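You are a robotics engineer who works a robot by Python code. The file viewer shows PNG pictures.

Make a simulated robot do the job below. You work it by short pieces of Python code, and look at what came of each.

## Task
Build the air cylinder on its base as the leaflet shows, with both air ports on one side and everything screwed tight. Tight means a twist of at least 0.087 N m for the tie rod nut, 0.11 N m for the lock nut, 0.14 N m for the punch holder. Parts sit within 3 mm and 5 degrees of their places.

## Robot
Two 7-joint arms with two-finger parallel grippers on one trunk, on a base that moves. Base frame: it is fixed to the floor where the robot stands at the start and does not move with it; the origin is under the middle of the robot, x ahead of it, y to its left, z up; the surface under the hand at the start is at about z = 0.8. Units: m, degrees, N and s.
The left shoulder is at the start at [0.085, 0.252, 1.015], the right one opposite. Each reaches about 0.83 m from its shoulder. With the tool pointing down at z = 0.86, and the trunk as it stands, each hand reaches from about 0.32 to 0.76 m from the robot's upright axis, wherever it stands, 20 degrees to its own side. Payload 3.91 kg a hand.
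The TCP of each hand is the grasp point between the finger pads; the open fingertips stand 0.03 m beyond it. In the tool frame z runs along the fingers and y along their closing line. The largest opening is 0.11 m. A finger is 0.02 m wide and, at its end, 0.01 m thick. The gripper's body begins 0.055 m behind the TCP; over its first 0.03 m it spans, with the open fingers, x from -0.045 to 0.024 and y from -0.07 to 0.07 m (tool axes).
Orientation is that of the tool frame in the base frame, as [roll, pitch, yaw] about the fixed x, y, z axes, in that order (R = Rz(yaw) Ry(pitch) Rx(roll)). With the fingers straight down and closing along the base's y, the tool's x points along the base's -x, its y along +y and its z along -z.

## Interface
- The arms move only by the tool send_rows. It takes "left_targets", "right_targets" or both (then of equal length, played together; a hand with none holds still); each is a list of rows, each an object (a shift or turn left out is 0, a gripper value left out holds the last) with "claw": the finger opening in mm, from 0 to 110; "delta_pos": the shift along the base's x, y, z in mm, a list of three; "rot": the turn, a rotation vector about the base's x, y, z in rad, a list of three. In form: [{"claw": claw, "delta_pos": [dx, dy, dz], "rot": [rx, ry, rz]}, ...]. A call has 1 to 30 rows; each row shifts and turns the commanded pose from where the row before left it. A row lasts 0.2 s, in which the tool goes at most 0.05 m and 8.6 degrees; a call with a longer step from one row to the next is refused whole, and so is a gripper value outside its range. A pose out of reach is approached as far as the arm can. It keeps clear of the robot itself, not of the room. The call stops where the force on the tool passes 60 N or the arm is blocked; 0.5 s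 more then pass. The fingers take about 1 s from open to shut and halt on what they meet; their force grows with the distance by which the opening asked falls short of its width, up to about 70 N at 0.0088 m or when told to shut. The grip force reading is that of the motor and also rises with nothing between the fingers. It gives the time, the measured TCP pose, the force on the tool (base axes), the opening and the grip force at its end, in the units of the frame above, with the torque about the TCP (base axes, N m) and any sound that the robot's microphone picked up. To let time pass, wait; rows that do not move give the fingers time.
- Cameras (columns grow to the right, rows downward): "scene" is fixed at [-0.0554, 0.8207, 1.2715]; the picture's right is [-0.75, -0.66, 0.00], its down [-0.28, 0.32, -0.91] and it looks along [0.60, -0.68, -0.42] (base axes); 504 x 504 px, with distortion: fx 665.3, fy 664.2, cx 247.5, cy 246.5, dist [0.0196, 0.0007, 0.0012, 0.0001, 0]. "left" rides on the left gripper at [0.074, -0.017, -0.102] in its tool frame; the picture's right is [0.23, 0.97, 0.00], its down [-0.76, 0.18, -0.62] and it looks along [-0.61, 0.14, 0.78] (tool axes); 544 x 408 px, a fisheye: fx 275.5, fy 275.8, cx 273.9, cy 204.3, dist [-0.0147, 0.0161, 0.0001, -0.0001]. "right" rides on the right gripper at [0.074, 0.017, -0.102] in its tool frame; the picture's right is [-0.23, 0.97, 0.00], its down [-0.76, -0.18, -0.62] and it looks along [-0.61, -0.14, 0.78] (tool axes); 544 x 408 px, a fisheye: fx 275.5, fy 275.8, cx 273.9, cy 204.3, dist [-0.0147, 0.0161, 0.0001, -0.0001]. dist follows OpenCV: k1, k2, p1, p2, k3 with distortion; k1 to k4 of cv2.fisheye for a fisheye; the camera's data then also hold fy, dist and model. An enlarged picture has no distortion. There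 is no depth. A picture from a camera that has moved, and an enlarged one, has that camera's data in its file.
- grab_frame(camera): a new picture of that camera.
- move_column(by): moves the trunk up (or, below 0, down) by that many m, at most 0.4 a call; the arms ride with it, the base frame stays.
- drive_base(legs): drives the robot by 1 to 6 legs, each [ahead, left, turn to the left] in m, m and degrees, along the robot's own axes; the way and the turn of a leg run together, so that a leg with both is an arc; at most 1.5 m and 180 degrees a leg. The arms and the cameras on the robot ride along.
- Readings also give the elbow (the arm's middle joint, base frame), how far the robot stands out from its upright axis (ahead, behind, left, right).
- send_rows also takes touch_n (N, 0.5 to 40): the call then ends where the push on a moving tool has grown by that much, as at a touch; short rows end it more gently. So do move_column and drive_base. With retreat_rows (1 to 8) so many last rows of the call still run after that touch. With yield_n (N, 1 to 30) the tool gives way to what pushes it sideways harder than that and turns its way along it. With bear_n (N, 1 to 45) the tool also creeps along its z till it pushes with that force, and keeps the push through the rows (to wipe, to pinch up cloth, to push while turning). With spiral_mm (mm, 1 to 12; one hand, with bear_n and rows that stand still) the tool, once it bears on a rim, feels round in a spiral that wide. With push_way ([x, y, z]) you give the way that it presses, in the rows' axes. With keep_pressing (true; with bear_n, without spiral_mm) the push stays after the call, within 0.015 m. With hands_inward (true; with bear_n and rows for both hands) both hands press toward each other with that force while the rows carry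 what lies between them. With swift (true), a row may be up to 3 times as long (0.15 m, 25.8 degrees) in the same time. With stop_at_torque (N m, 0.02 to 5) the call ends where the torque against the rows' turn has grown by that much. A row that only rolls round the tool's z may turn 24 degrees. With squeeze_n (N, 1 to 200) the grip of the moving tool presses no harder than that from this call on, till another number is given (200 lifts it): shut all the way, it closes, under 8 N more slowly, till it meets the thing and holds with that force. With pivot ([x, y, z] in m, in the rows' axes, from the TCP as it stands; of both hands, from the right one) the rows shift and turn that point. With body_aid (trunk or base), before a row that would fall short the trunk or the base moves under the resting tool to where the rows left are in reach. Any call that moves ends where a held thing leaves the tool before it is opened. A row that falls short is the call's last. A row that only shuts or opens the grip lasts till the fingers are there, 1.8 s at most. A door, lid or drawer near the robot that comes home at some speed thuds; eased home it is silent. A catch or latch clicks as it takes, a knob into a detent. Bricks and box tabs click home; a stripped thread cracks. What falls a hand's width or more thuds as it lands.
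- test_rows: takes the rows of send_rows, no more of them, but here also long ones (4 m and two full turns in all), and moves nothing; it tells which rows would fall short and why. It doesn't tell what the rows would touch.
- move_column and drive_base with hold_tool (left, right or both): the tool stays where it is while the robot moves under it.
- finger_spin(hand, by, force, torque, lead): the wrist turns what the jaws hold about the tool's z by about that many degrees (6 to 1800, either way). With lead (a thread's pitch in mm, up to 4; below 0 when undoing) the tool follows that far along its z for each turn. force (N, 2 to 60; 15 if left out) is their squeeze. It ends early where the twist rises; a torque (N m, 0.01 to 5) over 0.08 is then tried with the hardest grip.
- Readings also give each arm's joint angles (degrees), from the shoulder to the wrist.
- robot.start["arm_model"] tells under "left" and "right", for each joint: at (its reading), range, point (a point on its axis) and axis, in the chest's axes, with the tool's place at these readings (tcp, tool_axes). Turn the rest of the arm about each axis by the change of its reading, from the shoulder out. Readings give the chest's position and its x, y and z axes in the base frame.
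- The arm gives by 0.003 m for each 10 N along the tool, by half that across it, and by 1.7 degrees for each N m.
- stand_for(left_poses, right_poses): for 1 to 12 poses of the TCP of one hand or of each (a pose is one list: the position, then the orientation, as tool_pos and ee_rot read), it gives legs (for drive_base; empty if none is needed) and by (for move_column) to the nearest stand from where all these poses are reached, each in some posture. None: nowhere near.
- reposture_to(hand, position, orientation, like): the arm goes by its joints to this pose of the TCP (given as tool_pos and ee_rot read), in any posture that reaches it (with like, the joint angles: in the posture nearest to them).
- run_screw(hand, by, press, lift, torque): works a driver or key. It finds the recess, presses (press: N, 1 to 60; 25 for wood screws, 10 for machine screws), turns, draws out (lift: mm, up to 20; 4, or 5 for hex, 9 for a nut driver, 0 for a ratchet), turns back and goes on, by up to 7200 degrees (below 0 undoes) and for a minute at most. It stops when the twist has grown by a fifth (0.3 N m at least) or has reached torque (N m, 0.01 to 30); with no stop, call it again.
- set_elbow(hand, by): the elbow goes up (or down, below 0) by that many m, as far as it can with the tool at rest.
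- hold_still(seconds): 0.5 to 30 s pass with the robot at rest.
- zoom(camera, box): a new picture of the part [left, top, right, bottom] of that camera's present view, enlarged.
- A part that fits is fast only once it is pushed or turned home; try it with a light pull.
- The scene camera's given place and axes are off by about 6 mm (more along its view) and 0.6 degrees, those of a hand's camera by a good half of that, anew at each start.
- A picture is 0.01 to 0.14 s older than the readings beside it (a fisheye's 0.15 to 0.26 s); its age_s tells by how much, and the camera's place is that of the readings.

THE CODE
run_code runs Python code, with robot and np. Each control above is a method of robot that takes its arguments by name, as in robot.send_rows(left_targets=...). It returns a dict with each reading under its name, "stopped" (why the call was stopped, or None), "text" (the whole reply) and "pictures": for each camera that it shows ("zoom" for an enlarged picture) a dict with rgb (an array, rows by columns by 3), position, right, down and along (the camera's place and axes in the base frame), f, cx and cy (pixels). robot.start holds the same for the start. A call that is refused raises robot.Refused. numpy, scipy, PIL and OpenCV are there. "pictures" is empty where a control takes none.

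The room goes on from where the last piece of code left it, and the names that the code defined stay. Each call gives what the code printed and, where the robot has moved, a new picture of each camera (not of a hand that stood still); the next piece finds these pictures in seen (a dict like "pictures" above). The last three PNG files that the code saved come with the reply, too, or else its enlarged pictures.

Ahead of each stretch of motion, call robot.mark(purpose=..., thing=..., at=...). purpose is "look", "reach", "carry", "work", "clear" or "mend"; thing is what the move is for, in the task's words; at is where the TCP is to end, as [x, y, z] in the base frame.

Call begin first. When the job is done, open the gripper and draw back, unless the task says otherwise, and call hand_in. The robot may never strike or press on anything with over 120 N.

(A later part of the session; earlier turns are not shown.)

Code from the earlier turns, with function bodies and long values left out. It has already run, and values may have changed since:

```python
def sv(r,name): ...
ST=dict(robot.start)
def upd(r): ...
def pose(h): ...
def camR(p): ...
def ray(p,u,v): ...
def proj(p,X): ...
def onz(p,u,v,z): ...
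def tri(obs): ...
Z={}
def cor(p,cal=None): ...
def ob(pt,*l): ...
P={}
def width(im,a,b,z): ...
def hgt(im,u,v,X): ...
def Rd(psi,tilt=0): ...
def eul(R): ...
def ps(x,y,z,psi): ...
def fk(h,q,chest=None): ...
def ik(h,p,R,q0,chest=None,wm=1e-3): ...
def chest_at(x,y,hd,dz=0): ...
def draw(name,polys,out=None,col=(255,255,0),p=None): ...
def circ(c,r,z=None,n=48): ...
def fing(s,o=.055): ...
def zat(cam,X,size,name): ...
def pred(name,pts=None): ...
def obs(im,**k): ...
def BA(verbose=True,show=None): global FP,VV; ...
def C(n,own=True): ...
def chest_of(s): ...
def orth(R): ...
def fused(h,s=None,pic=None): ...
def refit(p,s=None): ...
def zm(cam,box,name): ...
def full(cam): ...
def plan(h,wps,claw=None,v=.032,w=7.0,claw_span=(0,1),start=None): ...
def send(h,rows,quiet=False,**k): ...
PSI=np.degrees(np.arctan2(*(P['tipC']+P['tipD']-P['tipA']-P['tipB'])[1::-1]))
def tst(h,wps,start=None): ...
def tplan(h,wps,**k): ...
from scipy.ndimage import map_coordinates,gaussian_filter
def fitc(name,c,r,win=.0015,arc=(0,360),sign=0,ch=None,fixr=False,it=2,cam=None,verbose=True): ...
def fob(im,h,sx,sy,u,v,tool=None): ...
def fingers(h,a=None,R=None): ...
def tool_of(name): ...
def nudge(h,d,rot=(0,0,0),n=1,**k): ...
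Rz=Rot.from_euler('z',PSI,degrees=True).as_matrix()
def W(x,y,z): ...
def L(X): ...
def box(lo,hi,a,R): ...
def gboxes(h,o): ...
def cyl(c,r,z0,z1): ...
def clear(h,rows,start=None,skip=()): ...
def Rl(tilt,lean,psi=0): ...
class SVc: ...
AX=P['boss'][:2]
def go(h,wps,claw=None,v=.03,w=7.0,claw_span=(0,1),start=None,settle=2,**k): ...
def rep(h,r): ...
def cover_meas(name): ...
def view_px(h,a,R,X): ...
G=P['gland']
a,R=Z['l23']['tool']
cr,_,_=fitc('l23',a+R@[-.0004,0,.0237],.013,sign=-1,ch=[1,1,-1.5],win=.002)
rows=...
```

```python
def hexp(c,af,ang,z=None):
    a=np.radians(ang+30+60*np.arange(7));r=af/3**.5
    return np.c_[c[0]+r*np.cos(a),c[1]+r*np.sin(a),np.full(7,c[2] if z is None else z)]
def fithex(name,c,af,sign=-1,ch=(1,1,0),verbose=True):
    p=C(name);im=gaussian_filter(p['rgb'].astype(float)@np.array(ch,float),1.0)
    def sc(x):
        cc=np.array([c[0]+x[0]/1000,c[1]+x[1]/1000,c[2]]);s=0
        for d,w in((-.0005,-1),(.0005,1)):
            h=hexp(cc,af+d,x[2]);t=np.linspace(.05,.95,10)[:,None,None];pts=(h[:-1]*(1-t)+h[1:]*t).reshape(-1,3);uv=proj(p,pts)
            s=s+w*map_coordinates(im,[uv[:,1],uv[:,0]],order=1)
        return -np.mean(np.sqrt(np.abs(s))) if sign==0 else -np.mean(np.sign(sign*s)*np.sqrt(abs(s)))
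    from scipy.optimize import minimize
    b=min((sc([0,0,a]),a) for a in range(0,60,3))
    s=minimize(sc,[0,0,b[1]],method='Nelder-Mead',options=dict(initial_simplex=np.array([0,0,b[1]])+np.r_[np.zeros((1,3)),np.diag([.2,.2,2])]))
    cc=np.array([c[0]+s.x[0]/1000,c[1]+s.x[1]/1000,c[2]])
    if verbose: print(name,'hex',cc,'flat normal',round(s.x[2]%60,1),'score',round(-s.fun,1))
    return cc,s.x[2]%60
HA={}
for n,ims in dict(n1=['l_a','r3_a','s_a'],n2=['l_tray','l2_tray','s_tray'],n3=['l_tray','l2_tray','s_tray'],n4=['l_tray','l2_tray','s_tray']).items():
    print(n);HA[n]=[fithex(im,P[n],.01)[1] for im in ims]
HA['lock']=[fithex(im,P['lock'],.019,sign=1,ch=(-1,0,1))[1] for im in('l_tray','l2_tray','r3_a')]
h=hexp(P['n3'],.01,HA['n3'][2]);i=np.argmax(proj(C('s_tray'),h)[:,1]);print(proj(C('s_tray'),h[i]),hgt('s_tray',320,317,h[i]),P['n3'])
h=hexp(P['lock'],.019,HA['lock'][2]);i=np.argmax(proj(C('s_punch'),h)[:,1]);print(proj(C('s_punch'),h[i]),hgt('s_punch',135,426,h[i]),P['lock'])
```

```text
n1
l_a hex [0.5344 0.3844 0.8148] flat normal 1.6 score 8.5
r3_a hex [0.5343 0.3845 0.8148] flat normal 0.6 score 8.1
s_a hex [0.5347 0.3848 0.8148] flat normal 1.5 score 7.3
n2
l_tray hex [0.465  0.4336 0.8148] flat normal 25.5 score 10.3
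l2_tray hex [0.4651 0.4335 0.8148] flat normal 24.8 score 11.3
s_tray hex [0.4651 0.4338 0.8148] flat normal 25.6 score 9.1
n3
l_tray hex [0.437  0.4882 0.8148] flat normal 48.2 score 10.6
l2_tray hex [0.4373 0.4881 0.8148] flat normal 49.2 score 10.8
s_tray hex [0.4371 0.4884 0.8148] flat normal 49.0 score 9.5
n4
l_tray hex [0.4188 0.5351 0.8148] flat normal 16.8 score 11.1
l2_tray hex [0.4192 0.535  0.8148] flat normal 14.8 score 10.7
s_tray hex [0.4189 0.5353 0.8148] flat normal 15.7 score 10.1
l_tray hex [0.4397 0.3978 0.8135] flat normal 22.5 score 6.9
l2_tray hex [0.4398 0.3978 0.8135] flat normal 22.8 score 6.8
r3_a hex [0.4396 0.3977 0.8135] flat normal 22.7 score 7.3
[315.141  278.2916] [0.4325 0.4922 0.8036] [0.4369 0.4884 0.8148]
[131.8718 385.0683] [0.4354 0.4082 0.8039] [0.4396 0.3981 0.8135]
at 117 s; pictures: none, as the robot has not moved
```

```python
E=.0035
robot.mark(purpose='clear',thing='yellow gland ring',at=[*AX,1.045])
send('left',[dict(delta_pos=[0,0,1],claw=36),{}],quiet=True)
def nut_tcp(c,R,e,z): return np.r_[(np.array(c)+R@[e,0,0])[:2],z]
Rn=Rd(-28.8);tp=nut_tcp(P['n1'],Rn,E,.836)
robot.mark(purpose='reach',thing='first tie rod nut',at=list(tp))
go('left',[([*AX,1.025],Rd(PSI)),(W(-1,14,1.046),None),(W(-6,90,1.02),Rd(-10)),(tp+[0,0,.07],Rn),(tp+[0,0,.024],Rn)],claw=24,claw_span=(.4,.9),v=.03)
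zat('left',P['n1'],80,'l24');c,r_,uv=fitc('l24',P['n1'],.0032,sign=1,ch=[1,1,0],win=.002);c,an=fithex('l24',c,.01);draw('l24',[hexp(c,.01,an)])
zat('scene',[*AX,.965],84,'s24');draw('s24',[circ(AX,.013,.9665)])
```

```text
l t 120.4 stop None p [0.5322 0.3869 0.8604] loc [-10.8 173.4] tilt/psi [ -0.3  -0.2 -28.8] F [0.52, -0.43, 0.09] T [-0.03, -0.03, 0.01] open 0.0237 grip 0.1 q [136.3, 55.7, -98.1, 112.1, 96.6, -88.5, 20.2]
l24 circle [0.5341 0.3845 0.8148] D 6.64 inl 120 / 120 px [272.4 279.1]
l24 hex [0.5342 0.3845 0.8148] flat normal 0.9 score 12.9
at 120 s; pictures: scene, left, l24.png, s24.png
```

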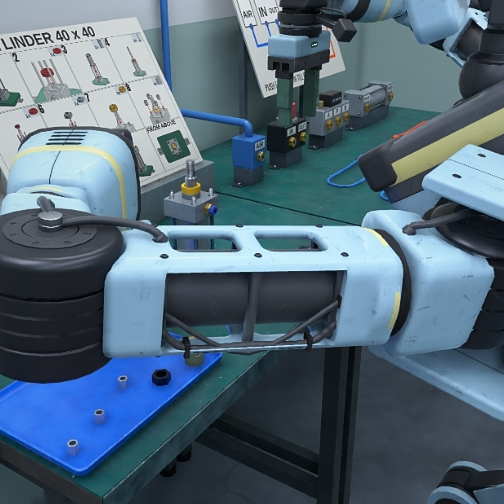

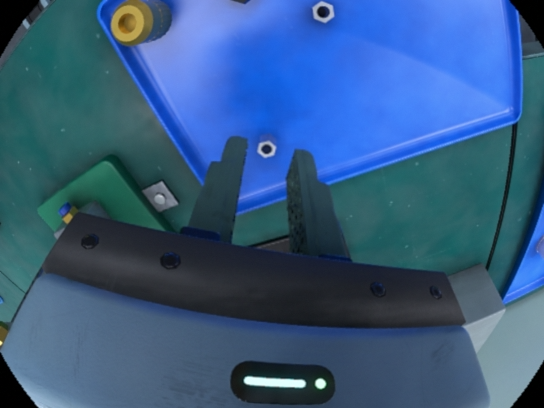

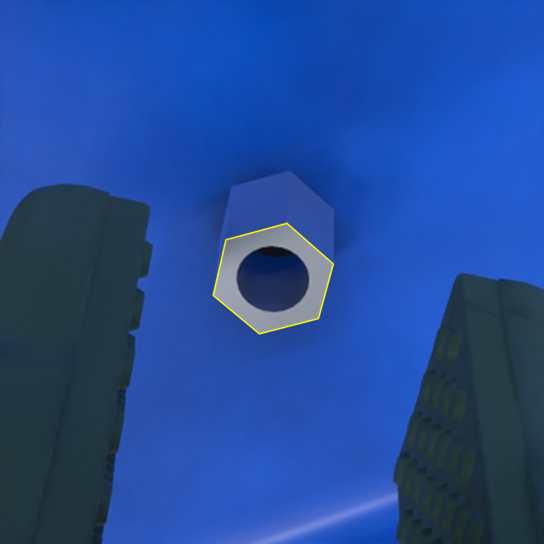

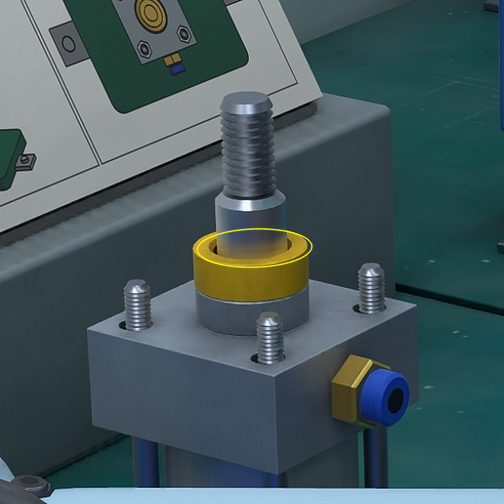

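```python
ENV={t:cyl(P[t],.003,.9495,.960) for t in('tipA','tipB','tipC','tipD')}
ENV['piston']=cyl(AX,.008,.96,1.003);ENV['gland']=cyl(AX,.0135,.9495,.9665)
ENV['cover']=(np.array([W(x,y,z) for x in np.linspace(-42,27,24) for y in np.linspace(-27,27,19) for z in(.9495,.9255,.88,.835) if x>-28 or (abs(y)<8 and z<.94)]),0)
def pick_nut(c,Rn,e,st):
    go('left',[(nut_tcp(c,Rn,e,.836),Rn)],v=.02,start=st,settle=1,quiet=True)
    return send('left',[dict(claw=0)],squeeze_n=25)
pick_nut(c,Rd(an+30-60),E,Z['l24']['tool'])
def meas_nut(name,e,dz=.0212,sz=110,tip=None):
    a,R=fused('left');zat('left',a+R@[-e,0,dz+.008],sz,name);a,R=Z[name]['tool']
    c,r_,uv=fitc(name,a+R@[-e,0,dz],.0033,sign=1,ch=[1,1,0],win=.0016);print(' nut in tool',1000*R.T@(c-a),'loc',L(c));return c
meas_nut('l25',E)
Ra=Rd(PSI-45+30);a,R=fused('left');tp=nut_tcp(P['tipA'],Ra,E,.998)
wps=[(a+[0,-.002,.03],None),(W(-20,90,.985),Ra),(tp+Rz@[-2,18e-3/1e-3,0]/1000+[0,0,.006],None),(tp,None)]
print(clear('left',plan('left',wps)))
robot.mark(purpose='carry',thing='first tie rod nut',at=list(tp-[0,0,.008]))
go('left',wps,v=.028)
cn=meas_nut('l25',E)
ct,_,_=fitc('l25',P['tipA'],.0019,win=.0012,fixr=True);print(L(ct),L(P['tipA']))
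draw('l25',[circ(cn,.0033),circ(ct,.0019),[P['tipA']]])
zat('right',P['tipA'],60,'r25');
```

```text
l t 123.0 stop None p [0.531  0.3859 0.836 ] loc [-12.1 172.5] tilt/psi [  0.4   0.1 -29.2] F [-0.14, 0.06, 0.26] T [-0.02, 0.0, 0.0] open 0.0092 grip 41.1 q [133.7, 55.6, -99.1, 112.9, 93.6, -86.6, 20.7]
l25 circle [0.5338 0.3838 0.8151] D 6.6 inl 119 / 120 px [269.6 319.3]
 nut in tool [-3.477  -0.1617 21.199 ] loc [ -9.5703 170.1158   0.8151]
{'tipA': (10.3, 'fing', 9), 'tipB': (21.8, 'fing', 9), 'tipC': (29.8, 'fing', 9), 'piston': (7.8, 'fing2', 9), 'gland': (3.8, 'fing', 9), 'cover': (18.5, 'fing', 9)}
l t 125.7 stop None p [0.541  0.2355 0.9977] loc [-21.6  22.1] tilt/psi [-0.3 -0.  -7.4] F [-0.34, -0.91, 0.13] T [0.04, -0.01, -0.01] open 0.0091 grip 40.4 q [148.9, 31.4, -90.6, 101.5, 112.7, -97.1, 57.2]
l25 circle [0.5443 0.2345 0.9765] D 6.63 inl 111 / 120 px [269.9 319.5]
 nut in tool [-3.4952 -0.131  21.2007] loc [-18.4733  20.6757   0.9765]
l25 circle [0.5442 0.2334 0.96  ] D 3.8 inl 45 / 120 px [265.3 244.9]
[-18.7003  19.6235   0.96  ] [-19.0016  19.2886   0.96  ]
at 126 s; pictures: scene, left, l25.png, r25.png
```

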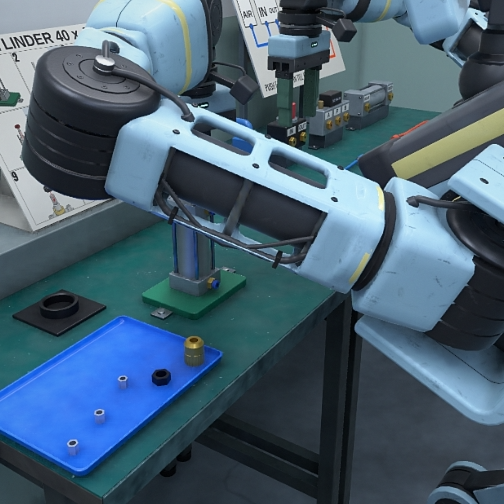

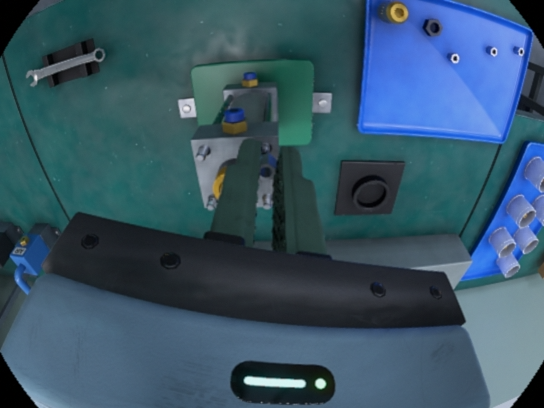

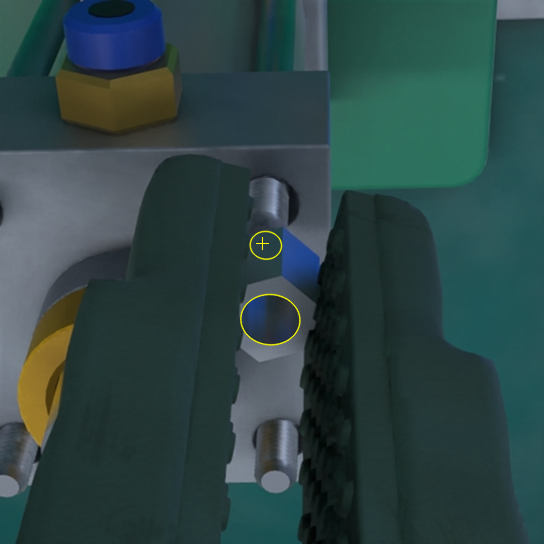

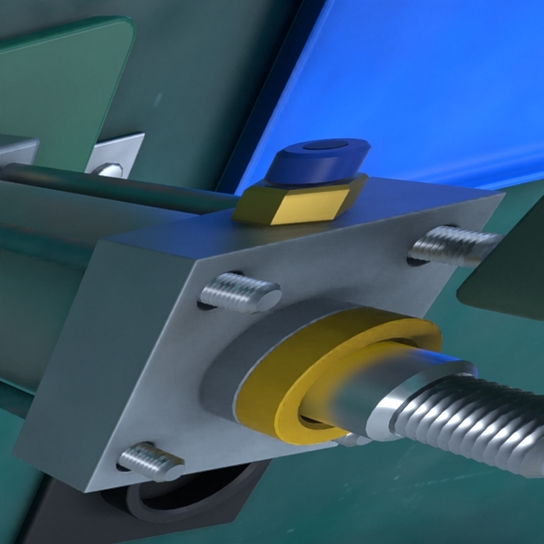

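```python
offs=[]
for t,uv in(('tipC',(275,481)),('tipD',(8,486))):
    c0=onz(C('l25'),*uv,P[t][2]);print(t,1000*Rz.T@(c0-P[t]));offs.append(c0-P[t])
off=np.mean(offs,0);d=P['tipA']+off-cn;print('move',1000*Rz.T@d)
draw('l25',[circ(cn,.0033),hexp(cn,.01,-7.4+90,cn[2]-.0115),circ(P['tipA']+off,.003,.9495),circ(P['tipA']+off,.003,.9585)])
```

```text
tipC [-0.6653 -0.0388  0.    ]
tipD [-0.348   0.3451  0.    ]
move [ -1.035   -1.234  -16.5635]
at 126 s; pictures: l25.png
```

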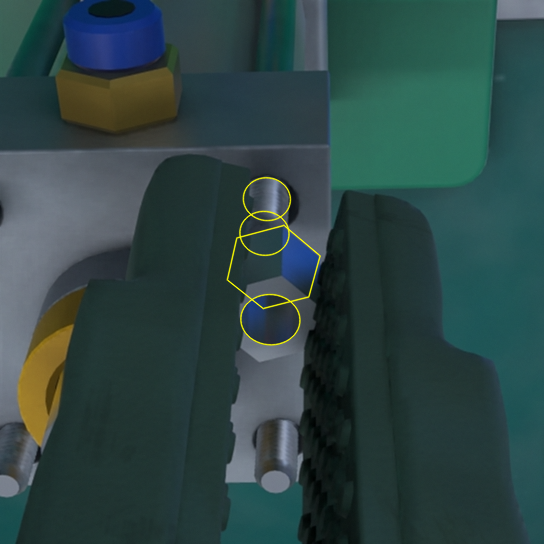

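```python
rows=[dict(delta_pos=[d[0]*1000,d[1]*1000,-1.5])]+[dict(delta_pos=[0,0,-1.2])]*12
r=send('left',rows,touch_n=4)
cn=meas_nut('l25',E);draw('l25',[circ(cn,.0033)]+[[P[t]] for t in('tipC','tipD')])
```

```text
l t 127.7 stop stopped in row 7 (left hand): the force on the tool changed by as much as was asked; the commanded pose now lies on the row's line, as far along as the tool got p [0.5397 0.2331 0.9919] loc [-23.2  19.8] tilt/psi [-0.2 -0.1 -7.4] F [0.5, 1.1, 0.4] T [0.02, -0.04, 0.02] open 0.0091 grip 41.3 q [148.4, 31.4, -90.7, 102.4, 112.2, -96.5, 57.9]
   >> stopped in row 7 (left hand): the force on the tool changed by as much as was asked; the commanded pose now lies on the row's line, as far along as the tool got
l25 circle [0.5434 0.2319 0.9708] D 6.62 inl 111 / 120 px [265.1 319.8]
 nut in tool [-3.523  -0.0849 21.2004] loc [-19.7746  18.1965   0.9708]
at 128 s; pictures: scene, left, l25.png
```

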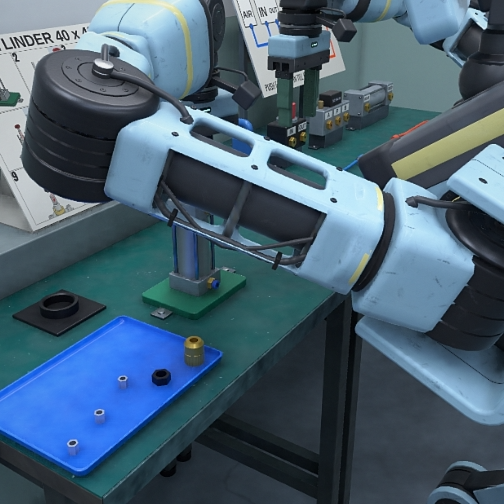

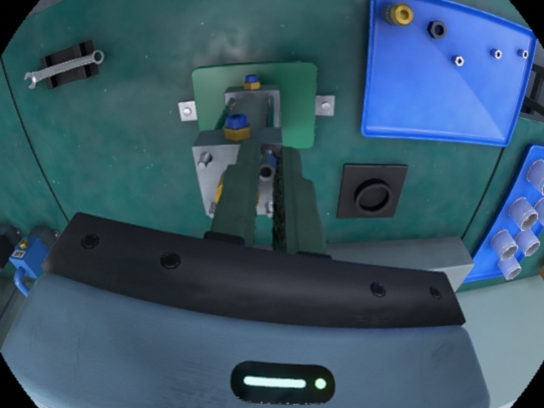

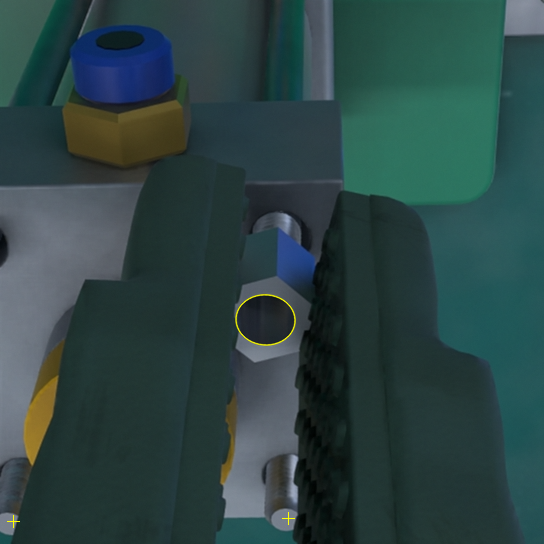

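```python
robot.mark(purpose='work',thing='first tie rod nut',at=list(tp-[0,0,.012]))
r=send('left',[dict(delta_pos=list(Rz@[.7,.55,-1.0])),dict(delta_pos=[0,0,-1.2]),{},{}])
cn=meas_nut('l25',E);draw('l25',[circ(cn,.0033)]+[[P[t]] for t in('tipC','tipD')])
import inspect
try: print(inspect.signature(robot.send_rows),inspect.signature(robot.test_rows))
except Exception as e: print(e)
```

```text
l t 128.5 stop None p [0.5398 0.233  0.99  ] loc [-23.2  19.8] tilt/psi [-0.2 -0.1 -7.5] F [0.29, 0.75, -0.12] T [0.02, -0.02, 0.02] open 0.0091 grip 40.6 q [148.2, 31.4, -90.8, 102.6, 112.0, -96.3, 57.9]
l25 circle [0.5434 0.2322 0.969 ] D 6.6 inl 103 / 120 px [270.1 324.7]
 nut in tool [-3.5118 -0.1119 21.2005] loc [-19.6507  18.5502   0.969 ]
(**given) (**given)
at 129 s; pictures: scene, l25.png
```

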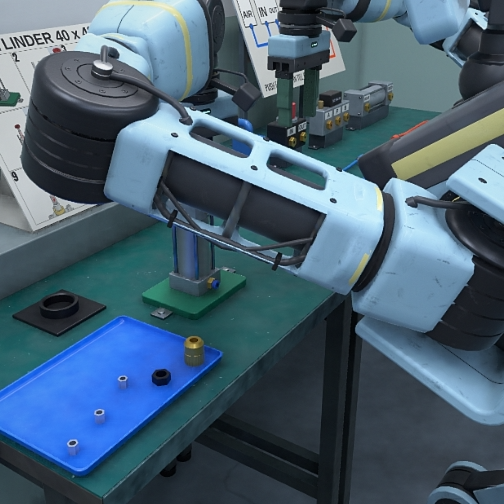

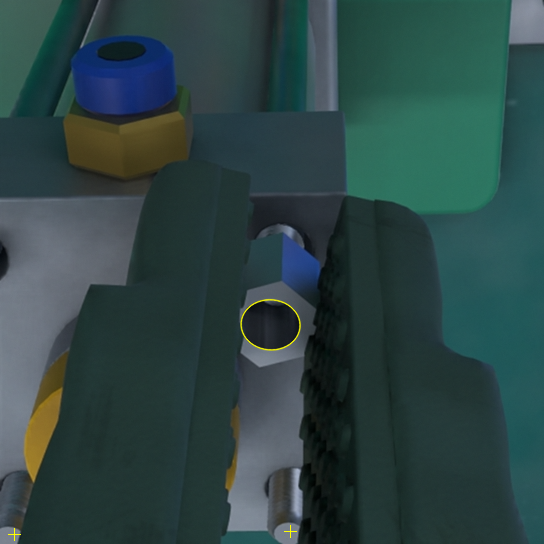

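```python
r=send('left',[dict(delta_pos=[0,0,-1.0])]*12,touch_n=4)
cn=meas_nut('l25',E);draw('l25',[circ(cn,.0033)]+[[P[t]] for t in('tipC','tipD')])
zat('right',P['tipA'],60,'r25');
```

```text
l t 130.4 stop stopped in row 7 (left hand): the force on the tool changed by as much as was asked; the commanded pose now lies on the row's line, as far along as the tool got p [0.54   0.234  0.9871] loc [-22.8  20.7] tilt/psi [-0.2 -0.1 -7.4] F [0.3, 1.2, 0.0] T [0.06, 0.0, 0.0] open 0.0091 grip 40.4 q [147.8, 31.6, -90.9, 102.8, 111.6, -96.1, 57.9]
   >> stopped in row 7 (left hand): the force on the tool changed by as much as was asked; the commanded pose now lies on the row's line, as far along as the tool got
l25 circle [0.5436 0.2333 0.9658] D 6.59 inl 112 / 120 px [269.6 319. ]
 nut in tool [-3.434  -0.1733 21.2007] loc [-19.3886  19.5837   0.9658]
at 130 s; pictures: scene, left, l25.png, r25.png
```

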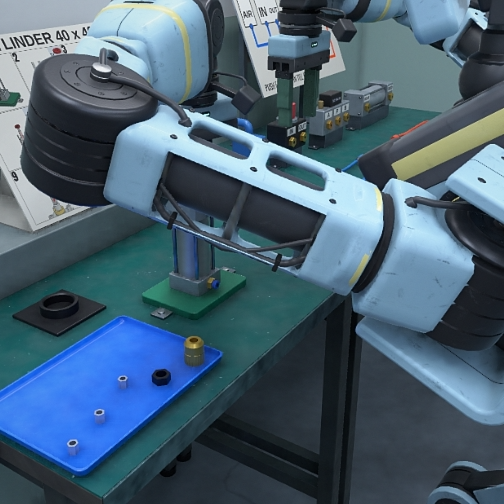

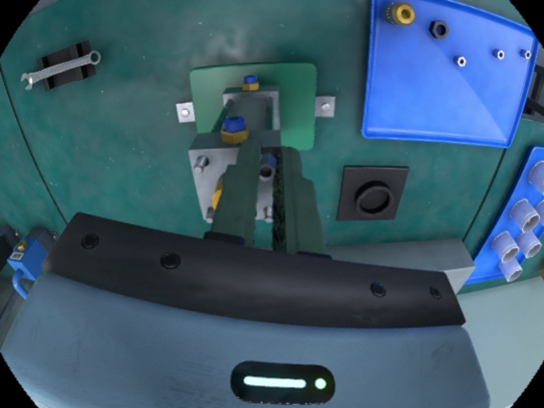

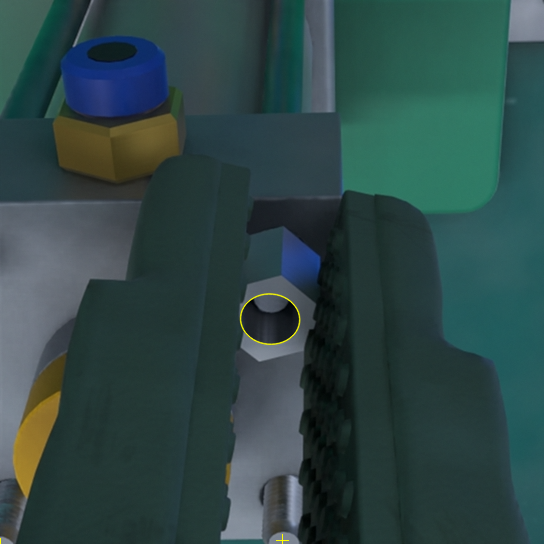

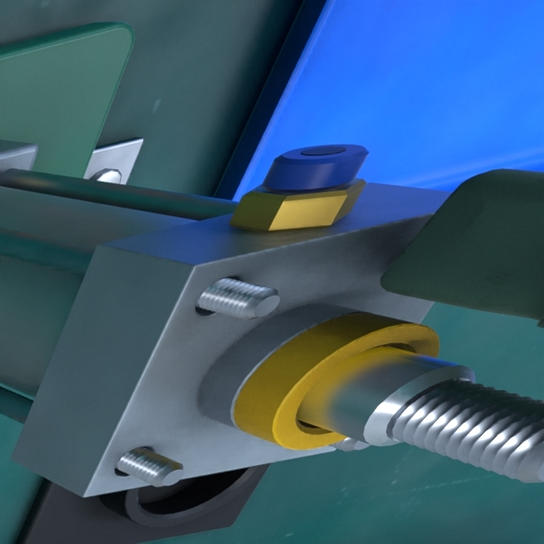

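```python
a,R=fused('left');pv=R@[-E,0,0];pv[2]=0
rows=[dict(delta_pos=[0,0,-.4],rot=[0,0,float(np.radians(-20))])]*3
try:
    r=send('left',rows+[{}],pivot=[float(x) for x in pv])
except robot.Refused as e:
    print('refused',e)
    try: r=send('left',[dict(delta_pos=[0,0,-1.0])]+[dict(rot=[0,0,float(np.radians(-20))])]*3+[{}],pivot=[float(x) for x in pv])
    except robot.Refused as e: print('refused',e)
cn=meas_nut('l25',E,sz=140);draw('l25',[circ(cn,.0033)]+[[P[t]] for t in('tipC','tipD','tipB')])
zat('right',P['tipA'],60,'r25');
```

```text
l t 131.5 stop None p [0.5422 0.2368 0.987 ] loc [-20.3  23.2] tilt/psi [  0.    0.  -67.6] F [2.2, 3.6, 3.7] T [-0.02, 0.05, 0.01] open 0.0091 grip 40.8 q [143.0, 31.4, -84.9, 102.3, 108.4, -100.6, -1.2]
l25 circle [0.5434 0.2332 0.9653] D 6.51 inl 97 / 120 px [271.3 313.8]
 nut in tool [-3.4385 -0.1628 21.2   ] loc [-19.5371  19.5461   0.9653]
at 131 s; pictures: scene, left, l25.png, r25.png
```

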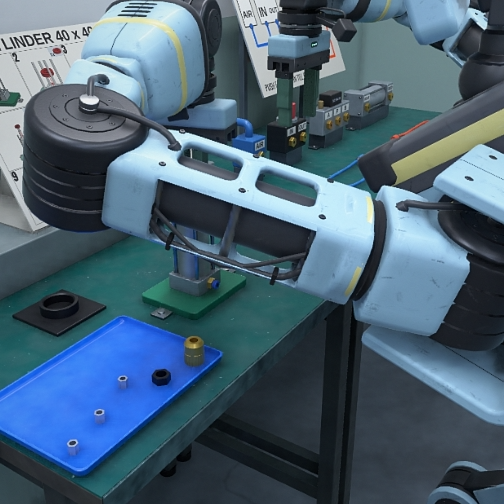

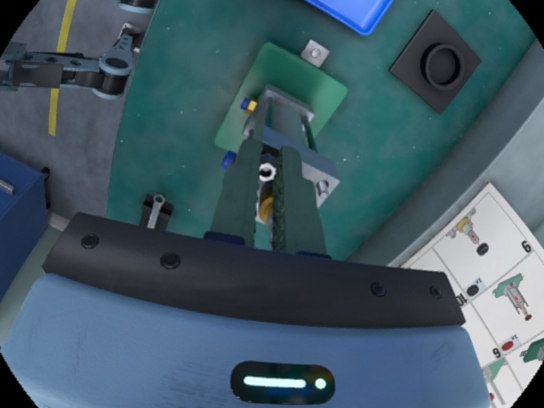

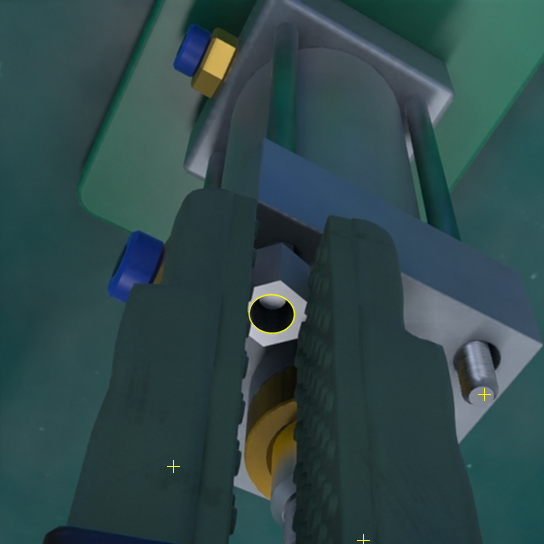

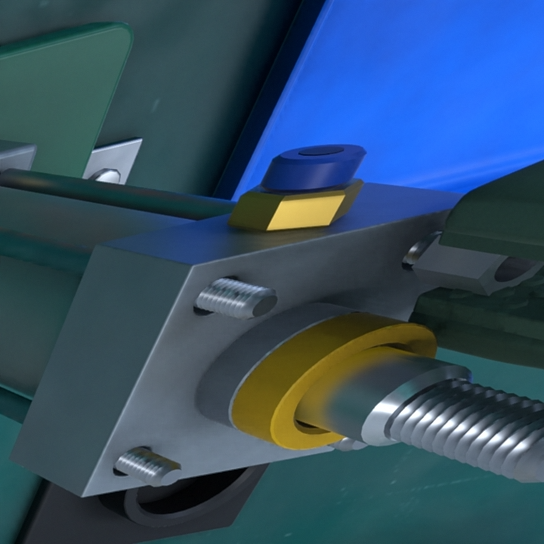

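```python
def psi_of(h):
    R=fused(h)[1];return np.degrees(np.arctan2(-R[1,0],-R[0,0]))
def pvt(e):
    R=fused('left')[1];pv=R@[-e,0,0];return [float(pv[0]),float(pv[1]),0.]
def extra(r):
    std=('time','left_','right_','trunk travel','robot x','stands out','chest','right joints allow','left joints allow')
    return [l for l in r['text'].split('\n') if not l.startswith(std)]
def turn_rows(deg,step,dz=0):
    n=int(np.ceil(abs(deg)/step-1e-6));return [dict(delta_pos=[0,0,dz/n],rot=[0,0,float(np.radians(deg/n))])]*n
def stroke(e,psi0,ang=60,op=16,cl=7.5,press=.7,lead=.15,tq=.1,step=20,trim=True):
    F=np.array(ST['left_contact_force']);c=np.clip(F[:2]*.06,-.4,.4) if trim else np.zeros(2)
    back=(psi0-psi_of('left')+180)%360-180
    if abs(back-ang)<1.5: back=ang
    rows=turn_rows(back,23);n=len(rows)
    rows=[dict(r,delta_pos=[float(c[0]/n),float(c[1]/n),(press-lead)/n]) for r in rows]
    r1=send('left',[dict(claw=op)]+rows+[{},dict(claw=cl)],pivot=pvt(e),squeeze_n=200,quiet=True)
    o1=ST['left_opening'];F1=ST['left_contact_force']
    assert not r1['stopped'],r1['stopped']
    r=send('left',turn_rows(-ang,step,-press),pivot=pvt(e),stop_at_torque=tq,quiet=True)
    a,R=fused('left')
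    print('t',r['time'],'psi',round(psi_of('left'),1),'nut',L(a+R@[-e,0,0]).round(4),'F1',F1,'F',r['left_contact_force'],'Tz',r['left_ft_torque'][2],'open',o1,r['left_opening'],'grip',r['left_grip_force'],extra(r1),extra(r))
    return r
def nut_z(tip,ref,zg,name='l26',sz=140):
    zat('left',np.r_[P[tip][:2],zg],sz,name)
    ct,_,_=fitc(name,P[ref],.0019,win=.0012,fixr=True,verbose=False);off=ct-P[ref]
    c,r_,uv=fitc(name,np.r_[(P[tip]+off)[:2],zg],.0033,sign=1,ch=[1,1,0],win=.0016,verbose=False)
    X=hgt(name,*uv,P[tip]+off);draw(name,[circ(c,.0033),circ(ct,.0019)]);print('nut top z',X[2].round(4),'off',(1000*off).round(2));return X[2]
nut_z('tipA','tipC',.9653)
for i in range(6):
    r=stroke(E,PSI-15)
    if r['stopped']: break
nut_z('tipA','tipC',.9643);zat('right',P['tipA'],60,'r26');
```

```text
nut top z 0.964 off [-0.12 -0.57  0.  ]
t 134.7 psi -67.5 nut [-18.9448  20.4428   0.9863] F1 [0.1, 1.8, 0.0] F [0.9, 3.3, 0.6] Tz -0.01 open 0.0098 0.0098 grip 10.7 [] []
t 137.8 psi -67.5 nut [-19.1379  19.4483   0.9855] F1 [0.4, 0.7, 0.4] F [2.4, 0.7, 3.2] Tz 0.02 open 0.0097 0.0097 grip 15.7 [] []
t 140.9 psi -67.5 nut [-18.3161  19.7552   0.9852] F1 [-0.4, 0.0, -0.7] F [1.0, -0.5, 0.3] Tz 0.03 open 0.0097 0.0093 grip 17.9 [] []
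t 143.9 psi -67.6 nut [-19.8374  19.5341   0.985 ] F1 [0.0, 0.3, 0.8] F [2.5, 0.9, 2.3] Tz 0.03 open 0.0093 0.0093 grip 17.9 [] []
t 146.9 psi -67.6 nut [-19.1278  19.6942   0.9853] F1 [0.2, 0.1, 0.3] F [1.4, 0.2, -0.4] Tz 0.03 open 0.0093 0.0093 grip 18.0 [] []
t 149.9 psi -67.5 nut [-18.4966  21.2272   0.9846] F1 [-2.3, -1.3, 0.0] F [-1.6, 1.5, 0.1] Tz 0.01 open 0.0093 0.0093 grip 17.8 [] []
nut top z 0.9624 off [ 0.58 -0.4   0.  ]
at 150 s; pictures: scene, l26.png, r26.png
```

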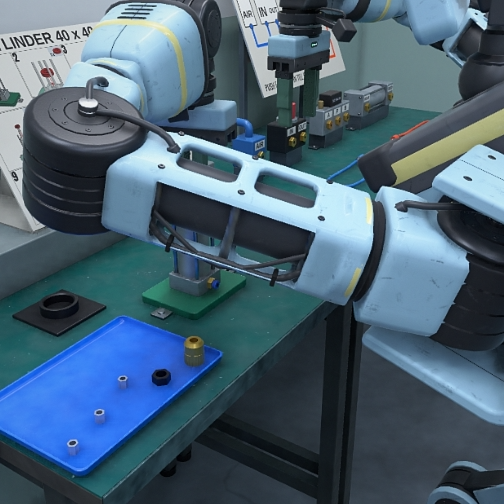

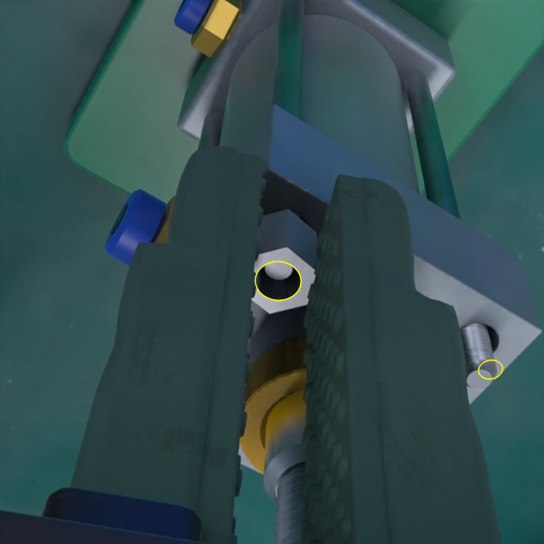

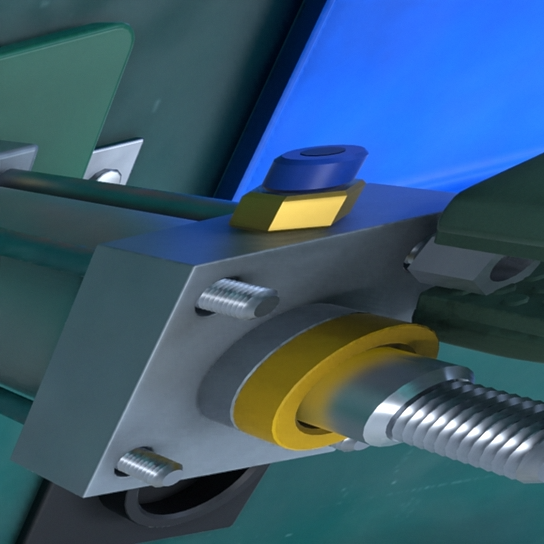

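```python
for i in range(22):
    r=stroke(E,PSI-15,lead=.1 if i<14 else 0,press=.5)
    if r['stopped'] or r['left_ft_torque'][2]>.08: break
zat('left',P['tipA'],140,'l26');zat('right',P['tipA'],60,'r26');
```

```text
t 152.9 psi -67.5 nut [-18.7397  19.807    0.9852] F1 [1.5, -2.7, 0.2] F [-0.2, 0.0, 0.3] Tz 0.0 open 0.0093 0.0093 grip 17.7 [] []
t 155.9 psi -67.5 nut [-18.56    20.1558   0.9847] F1 [0.4, -0.7, 0.1] F [1.1, -0.7, 1.6] Tz 0.01 open 0.0093 0.0093 grip 18.1 [] []
t 159.0 psi -67.8 nut [-18.1069  19.3136   0.9847] F1 [0.0, -2.5, 0.2] F [3.4, -2.2, 2.2] Tz 0.03 open 0.0093 0.0093 grip 18.0 [] []
t 161.9 psi -67.4 nut [-19.2722  19.8153   0.9835] F1 [-0.6, -0.6, 0.6] F [-0.9, -1.3, 2.1] Tz -0.01 open 0.0093 0.0093 grip 18.3 [] []
t 164.9 psi -67.6 nut [-18.2028  20.1656   0.9838] F1 [-1.1, -2.7, 0.4] F [0.2, -0.3, -0.6] Tz -0.01 open 0.0093 0.0093 grip 18.5 [] []
t 167.9 psi -67.5 nut [-18.7467  20.0187   0.9834] F1 [-0.2, -0.8, -0.2] F [-0.5, 0.3, 2.6] Tz -0.06 open 0.0093 0.0093 grip 17.7 [] []
t 171.1 psi -67.9 nut [-18.9326  20.1072   0.983 ] F1 [0.1, -3.6, 0.1] F [-0.1, -3.7, 2.0] Tz -0.02 open 0.0093 0.0093 grip 18.4 [] []
t 174.2 psi -67.6 nut [-18.4816  20.1684   0.9817] F1 [-0.7, -2.3, 0.1] F [1.6, -2.8, -0.3] Tz 0.03 open 0.0093 0.0093 grip 17.9 [] []
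t 177.3 psi -67.8 nut [-18.7134  18.989    0.9812] F1 [1.4, -1.7, 0.6] F [1.7, -2.7, 0.6] Tz 0.01 open 0.0093 0.0093 grip 18.2 [] []
t 180.4 psi -67.7 nut [-18.3855  19.3472   0.9801] F1 [-0.9, -1.8, 0.2] F [-1.5, -2.7, -0.1] Tz 0.05 open 0.0093 0.0093 grip 17.7 [] []
t 183.5 psi -67.5 nut [-19.0224  20.0864   0.9822] F1 [0.0, 0.6, 1.0] F [1.6, 0.5, 2.0] Tz 0.02 open 0.0093 0.0093 grip 18.4 [] []
t 186.4 psi -67.4 nut [-19.2091  19.8707   0.9801] F1 [-0.8, -0.3, 0.0] F [0.7, 0.2, -0.1] Tz -0.01 open 0.0093 0.0093 grip 18.6 [] []
t 189.5 psi -67.8 nut [-17.9432  20.3363   0.9818] F1 [-0.2, -2.9, 0.3] F [-1.9, -1.2, -0.6] Tz 0.0 open 0.0093 0.0093 grip 18.3 [] []
t 192.5 psi -67.6 nut [-18.7194  19.286    0.9811] F1 [-1.3, -2.4, 0.1] F [-0.1, -2.0, 0.5] Tz 0.01 open 0.0093 0.0093 grip 18.0 [] []
t 195.7 psi -67.5 nut [-18.6724  19.6228   0.9808] F1 [-0.5, -1.5, 0.0] F [-0.9, -0.1, 0.4] Tz 0.01 open 0.0093 0.0093 grip 18.4 [] []
t 198.8 psi -67.6 nut [-18.9693  19.5234   0.981 ] F1 [0.0, -0.6, -0.9] F [0.6, 0.0, 3.0] Tz 0.03 open 0.0093 0.0093 grip 18.0 [] []
t 201.9 psi -67.7 nut [-18.1509  20.1618   0.9807] F1 [-0.7, -2.9, 0.2] F [-0.3, -1.5, 1.9] Tz 0.03 open 0.0093 0.0093 grip 18.1 [] []
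t 204.9 psi -34.3 nut [-19.204   20.3333   0.9798] F1 [0.2, 0.4, 0.6] F [-1.7, 0.7, -0.4] Tz 0.03 open 0.0093 0.0094 grip 18.6 [] ['stopped in row 3 (left hand): the torque grew by the amount asked; the commanded pose is now the measured one']
at 205 s; pictures: scene, left, l26.png, r26.png
```

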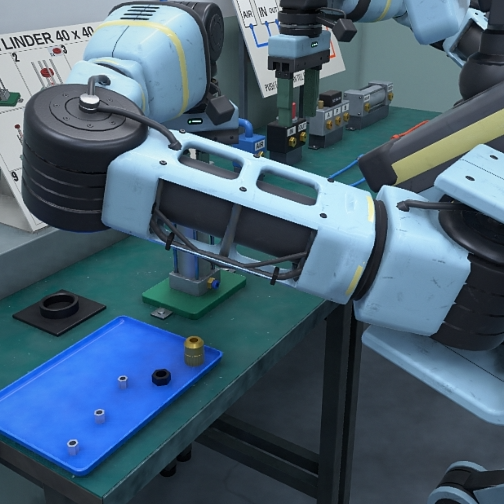

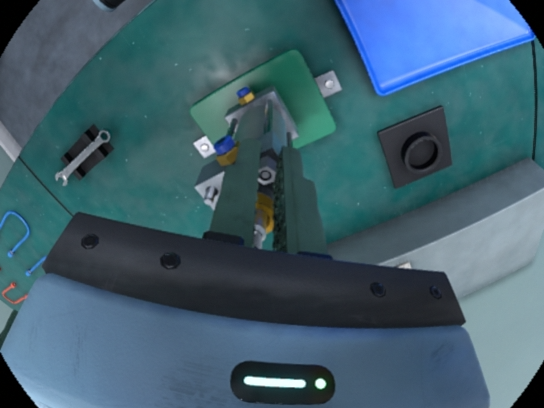

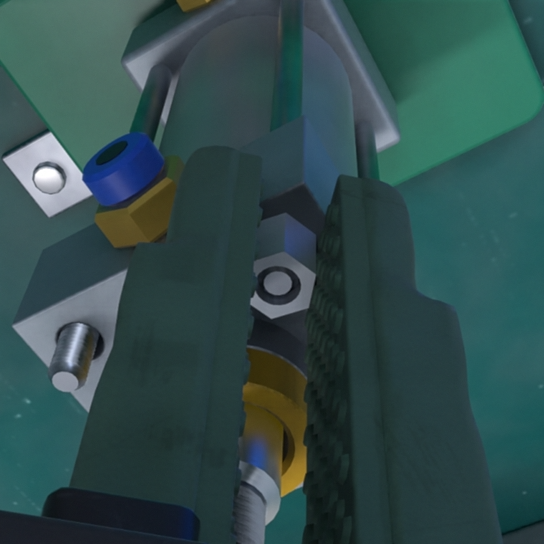

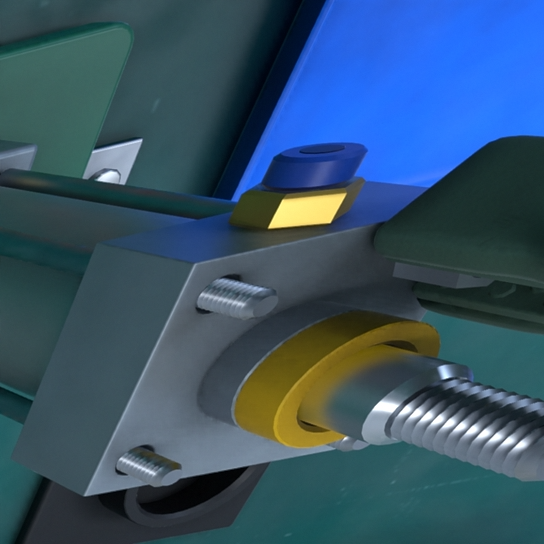

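```python
send('left',[dict(claw=4)])
for i in range(6):
    r=send('left',turn_rows(-2,1)+[{}],pivot=pvt(E),quiet=True)
    print(round(psi_of('left'),1),r['left_ft_torque'],r['left_contact_force'],r['left_opening'],r['left_grip_force'],extra(r))
    if r['left_ft_torque'][2]>.19: break
zat('left',P['tipA'],80,'l26');c,r_,uv=fitc('l26',P['tipA']+[0,0,.001],.0033,sign=1,ch=[1,1,0],win=.0016);fithex('l26',c,.01,sign=0);
```

```text
l t 205.6 stop None p [0.5409 0.2359 0.9798] loc [-21.7  22.5] tilt/psi [  0.   -0.1 -34.2] F [-0.93, 0.28, -0.26] T [-0.07, 0.05, 0.12] open 0.0093 grip 42.9 q [142.3, 31.7, -84.8, 103.3, 107.9, -100.2, 32.8]
-36.2 [0.11, 0.08, 0.13] [-1.7, -2.2, 1.0] 0.0093 43.7 []
-38.4 [-0.11, 0.09, 0.09] [-2.9, -3.0, 0.4] 0.0093 43.2 []
-40.5 [-0.12, -0.02, 0.15] [-2.6, -1.7, 0.0] 0.0093 43.4 []
-42.1 [-0.12, 0.01, 0.17] [-0.1, -0.4, 0.1] 0.0093 44.0 []
-44.1 [0.14, -0.03, 0.2] [-0.3, -1.4, 0.5] 0.0093 43.0 []
l26 circle [0.5441 0.2336 0.961 ] D 6.62 inl 104 / 120 px [278.2 283.6]
l26 hex [0.5441 0.2335 0.961 ] flat normal 49.2 score 8.6
at 210 s; pictures: scene, left, l26.png
```

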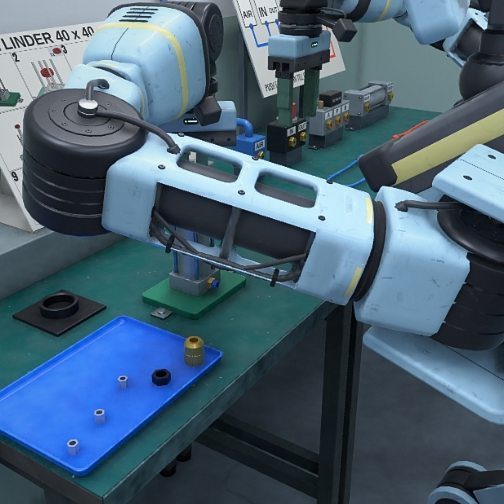

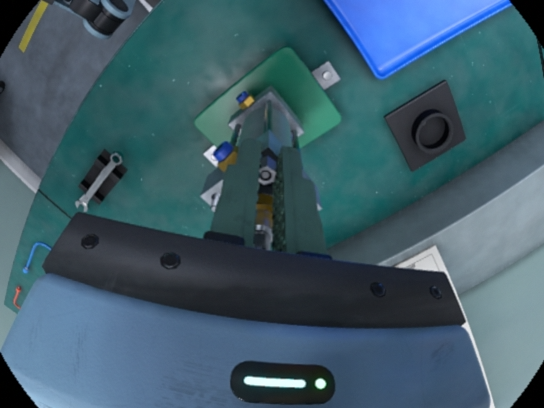

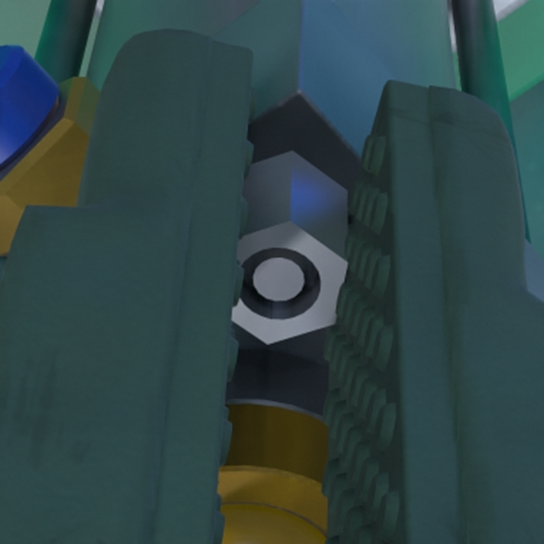

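```python
def leave_and_reach(tip,n,psi,e,label,via):
    a,R=fused('left')
    robot.mark(purpose='clear',thing='tie rod nut',at=list(a+[0,0,.022]))
    send('left',[dict(claw=17)],quiet=True)
    ENV[tip]=cyl(P[tip],.0058,.9495,.962)
    Rn=Rd(psi);tp=nut_tcp(P[n],Rn,e,.836)
    wps=[(a+[0,0,.022],R)]+via+[(tp+[0,0,.07],Rn),(tp+[0,0,.024],Rn)]
    rows=plan('left',wps,claw=24,claw_span=(.4,.9),v=.028,w=8);print(clear('left',rows))
    robot.mark(purpose='reach',thing=label,at=list(tp))
    go('left',wps,claw=24,claw_span=(.4,.9),v=.028,w=8)
    zat('left',P[n],80,'l24');c,r_,uv=fitc('l24',P[n],.0033,sign=1,ch=[1,1,0],win=.002);c,an=fithex('l24',c,.01);draw('l24',[hexp(c,.01,an)])
    return c,psi+((an+30-psi+30)%60-30)
c,pn=leave_and_reach('tipA','n2',-4.7,-E,'second tie rod nut',[(W(-35,75,1.0),Rd(-30))]);print(pn)
zat('scene',[*AX,.965],84,'s24');
```

```text
{'tipA': (2.2, 'fing', 0), 'tipB': (21.6, 'fing', 0), 'tipC': (17.4, 'fing', 0), 'piston': (13.0, 'fing2', 0), 'gland': (8.8, 'fing', 0), 'cover': (2.7, 'fing', 0)}
l t 213.3 stop None p [0.47   0.4346 0.8603] loc [-66.3 228.7] tilt/psi [-0.1 -0.2 -5. ] F [0.0, 0.07, 0.04] T [0.01, -0.01, -0.03] open 0.0241 grip 0.1 q [133.3, 70.1, -92.8, 123.4, 95.0, -92.4, 41.5]
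l24 circle [0.4662 0.4334 0.8148] D 6.67 inl 120 / 120 px [270.9 293.5]
l24 hex [0.4662 0.4334 0.8148] flat normal 25.0 score 10.3
-4.979634737939446
at 213 s; pictures: scene, left, l24.png, s24.png
```

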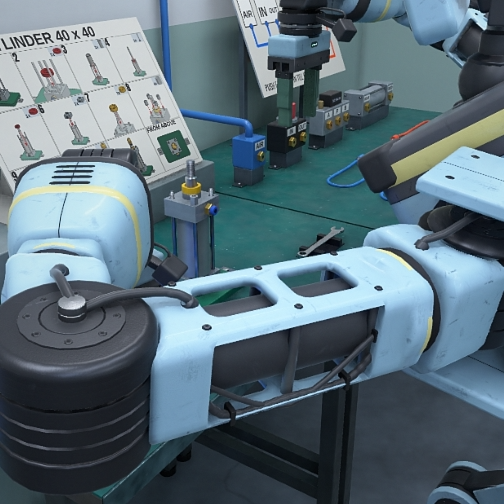

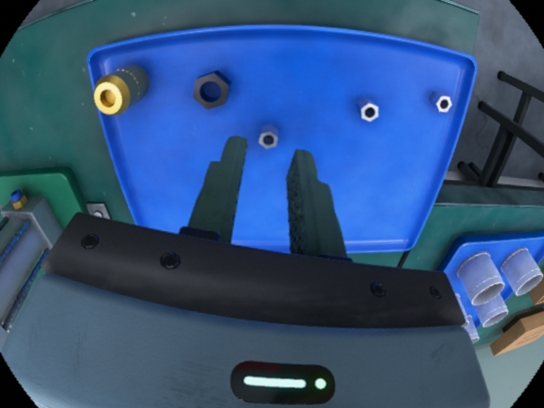

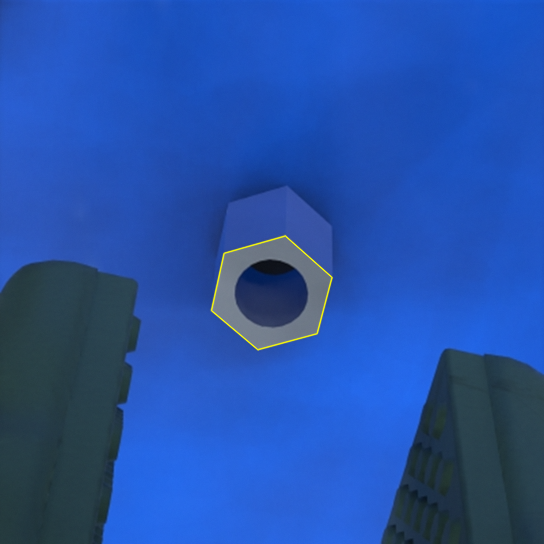

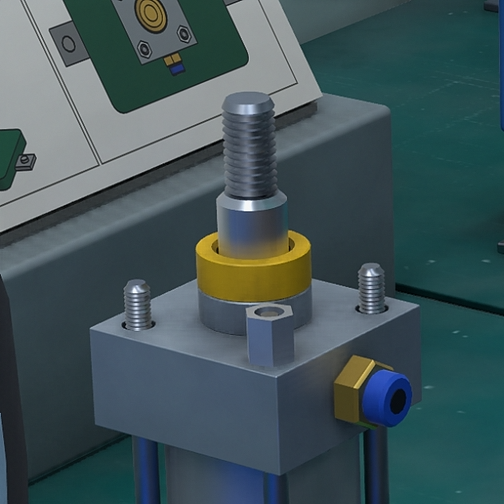

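```python
def pick_nut(c,Rn,e,st):
    go('left',[(nut_tcp(c,Rn,e,.836),Rn)],v=.02,start=st,settle=1,quiet=True)
    return send('left',[dict(claw=5)])
def carry_nut(tip,psi0,e,label,via):
    Ra=Rd(psi0);a,R=fused('left');tp=nut_tcp(P[tip],Ra,e,.998)
    wps=[(a+[0,-.002,.03],R)]+via+[(tp,Ra)]
    cl=clear('left',plan('left',wps,v=.028,w=8));print(cl);assert min(v[0] for v in cl.values())>2.5
    robot.mark(purpose='carry',thing=label,at=list(tp-[0,0,.011]))
    go('left',wps,v=.028,w=8)
    cn=meas_nut('l25',e,sz=170);pred('l25',['tipA','tipB','tipC','tipD'])
    draw('l25',[circ(cn,.0033)]);zat('right',P[tip],60,'r25');return cn
pick_nut(c,Rd(pn),-E,Z['l24']['tool'])
cn=carry_nut('tipD',PSI-15,-E,'second tie rod nut',[(W(15,110,.985),Rd(PSI-15)),(W(40,15,1.008),None),(W(35,-17,1.006),None)])
```

```text
l t 215.0 stop None p [0.4679 0.4341 0.8355] loc [-68.4 228.5] tilt/psi [ 0.2  0.  -5.1] F [0.32, -0.13, -0.4] T [0.04, 0.02, -0.01] open 0.0089 grip 34.3 q [130.3, 70.1, -94.0, 123.9, 92.0, -90.0, 41.8]
{'tipA': (37.0, 'fing', 15), 'tipB': (29.5, 'fing', 15), 'tipC': (19.0, 'fing', 12), 'tipD': (10.3, 'fing', 15), 'piston': (7.6, 'fing2', 15), 'gland': (3.5, 'fing', 15), 'cover': (18.5, 'fing', 15)}
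l t 218.7 stop None p [0.5918 0.1985 0.9985] loc [ 23.9 -21.2] tilt/psi [-0.1 -0.1 -7.4] F [0.11, 0.24, -0.21] T [-0.04, -0.01, 0.01] open 0.0089 grip 34.5 q [144.0, 21.2, -86.3, 87.2, 107.4, -101.1, 53.9]
l25 circle [0.5891 0.1979 0.9776] D 6.63 inl 108 / 120 px [266.2 321.3]
 nut in tool [ 2.2699 -0.0965 21.2003] loc [ 21.2119 -21.392    0.9776]
l25 {'tipA': (505.9, 48.1), 'tipB': (274.8, 54.9), 'tipC': (475.6, 261.3), 'tipD': (281.7, 264.8)}
at 219 s; pictures: scene, left, l25.png, r25.png
```

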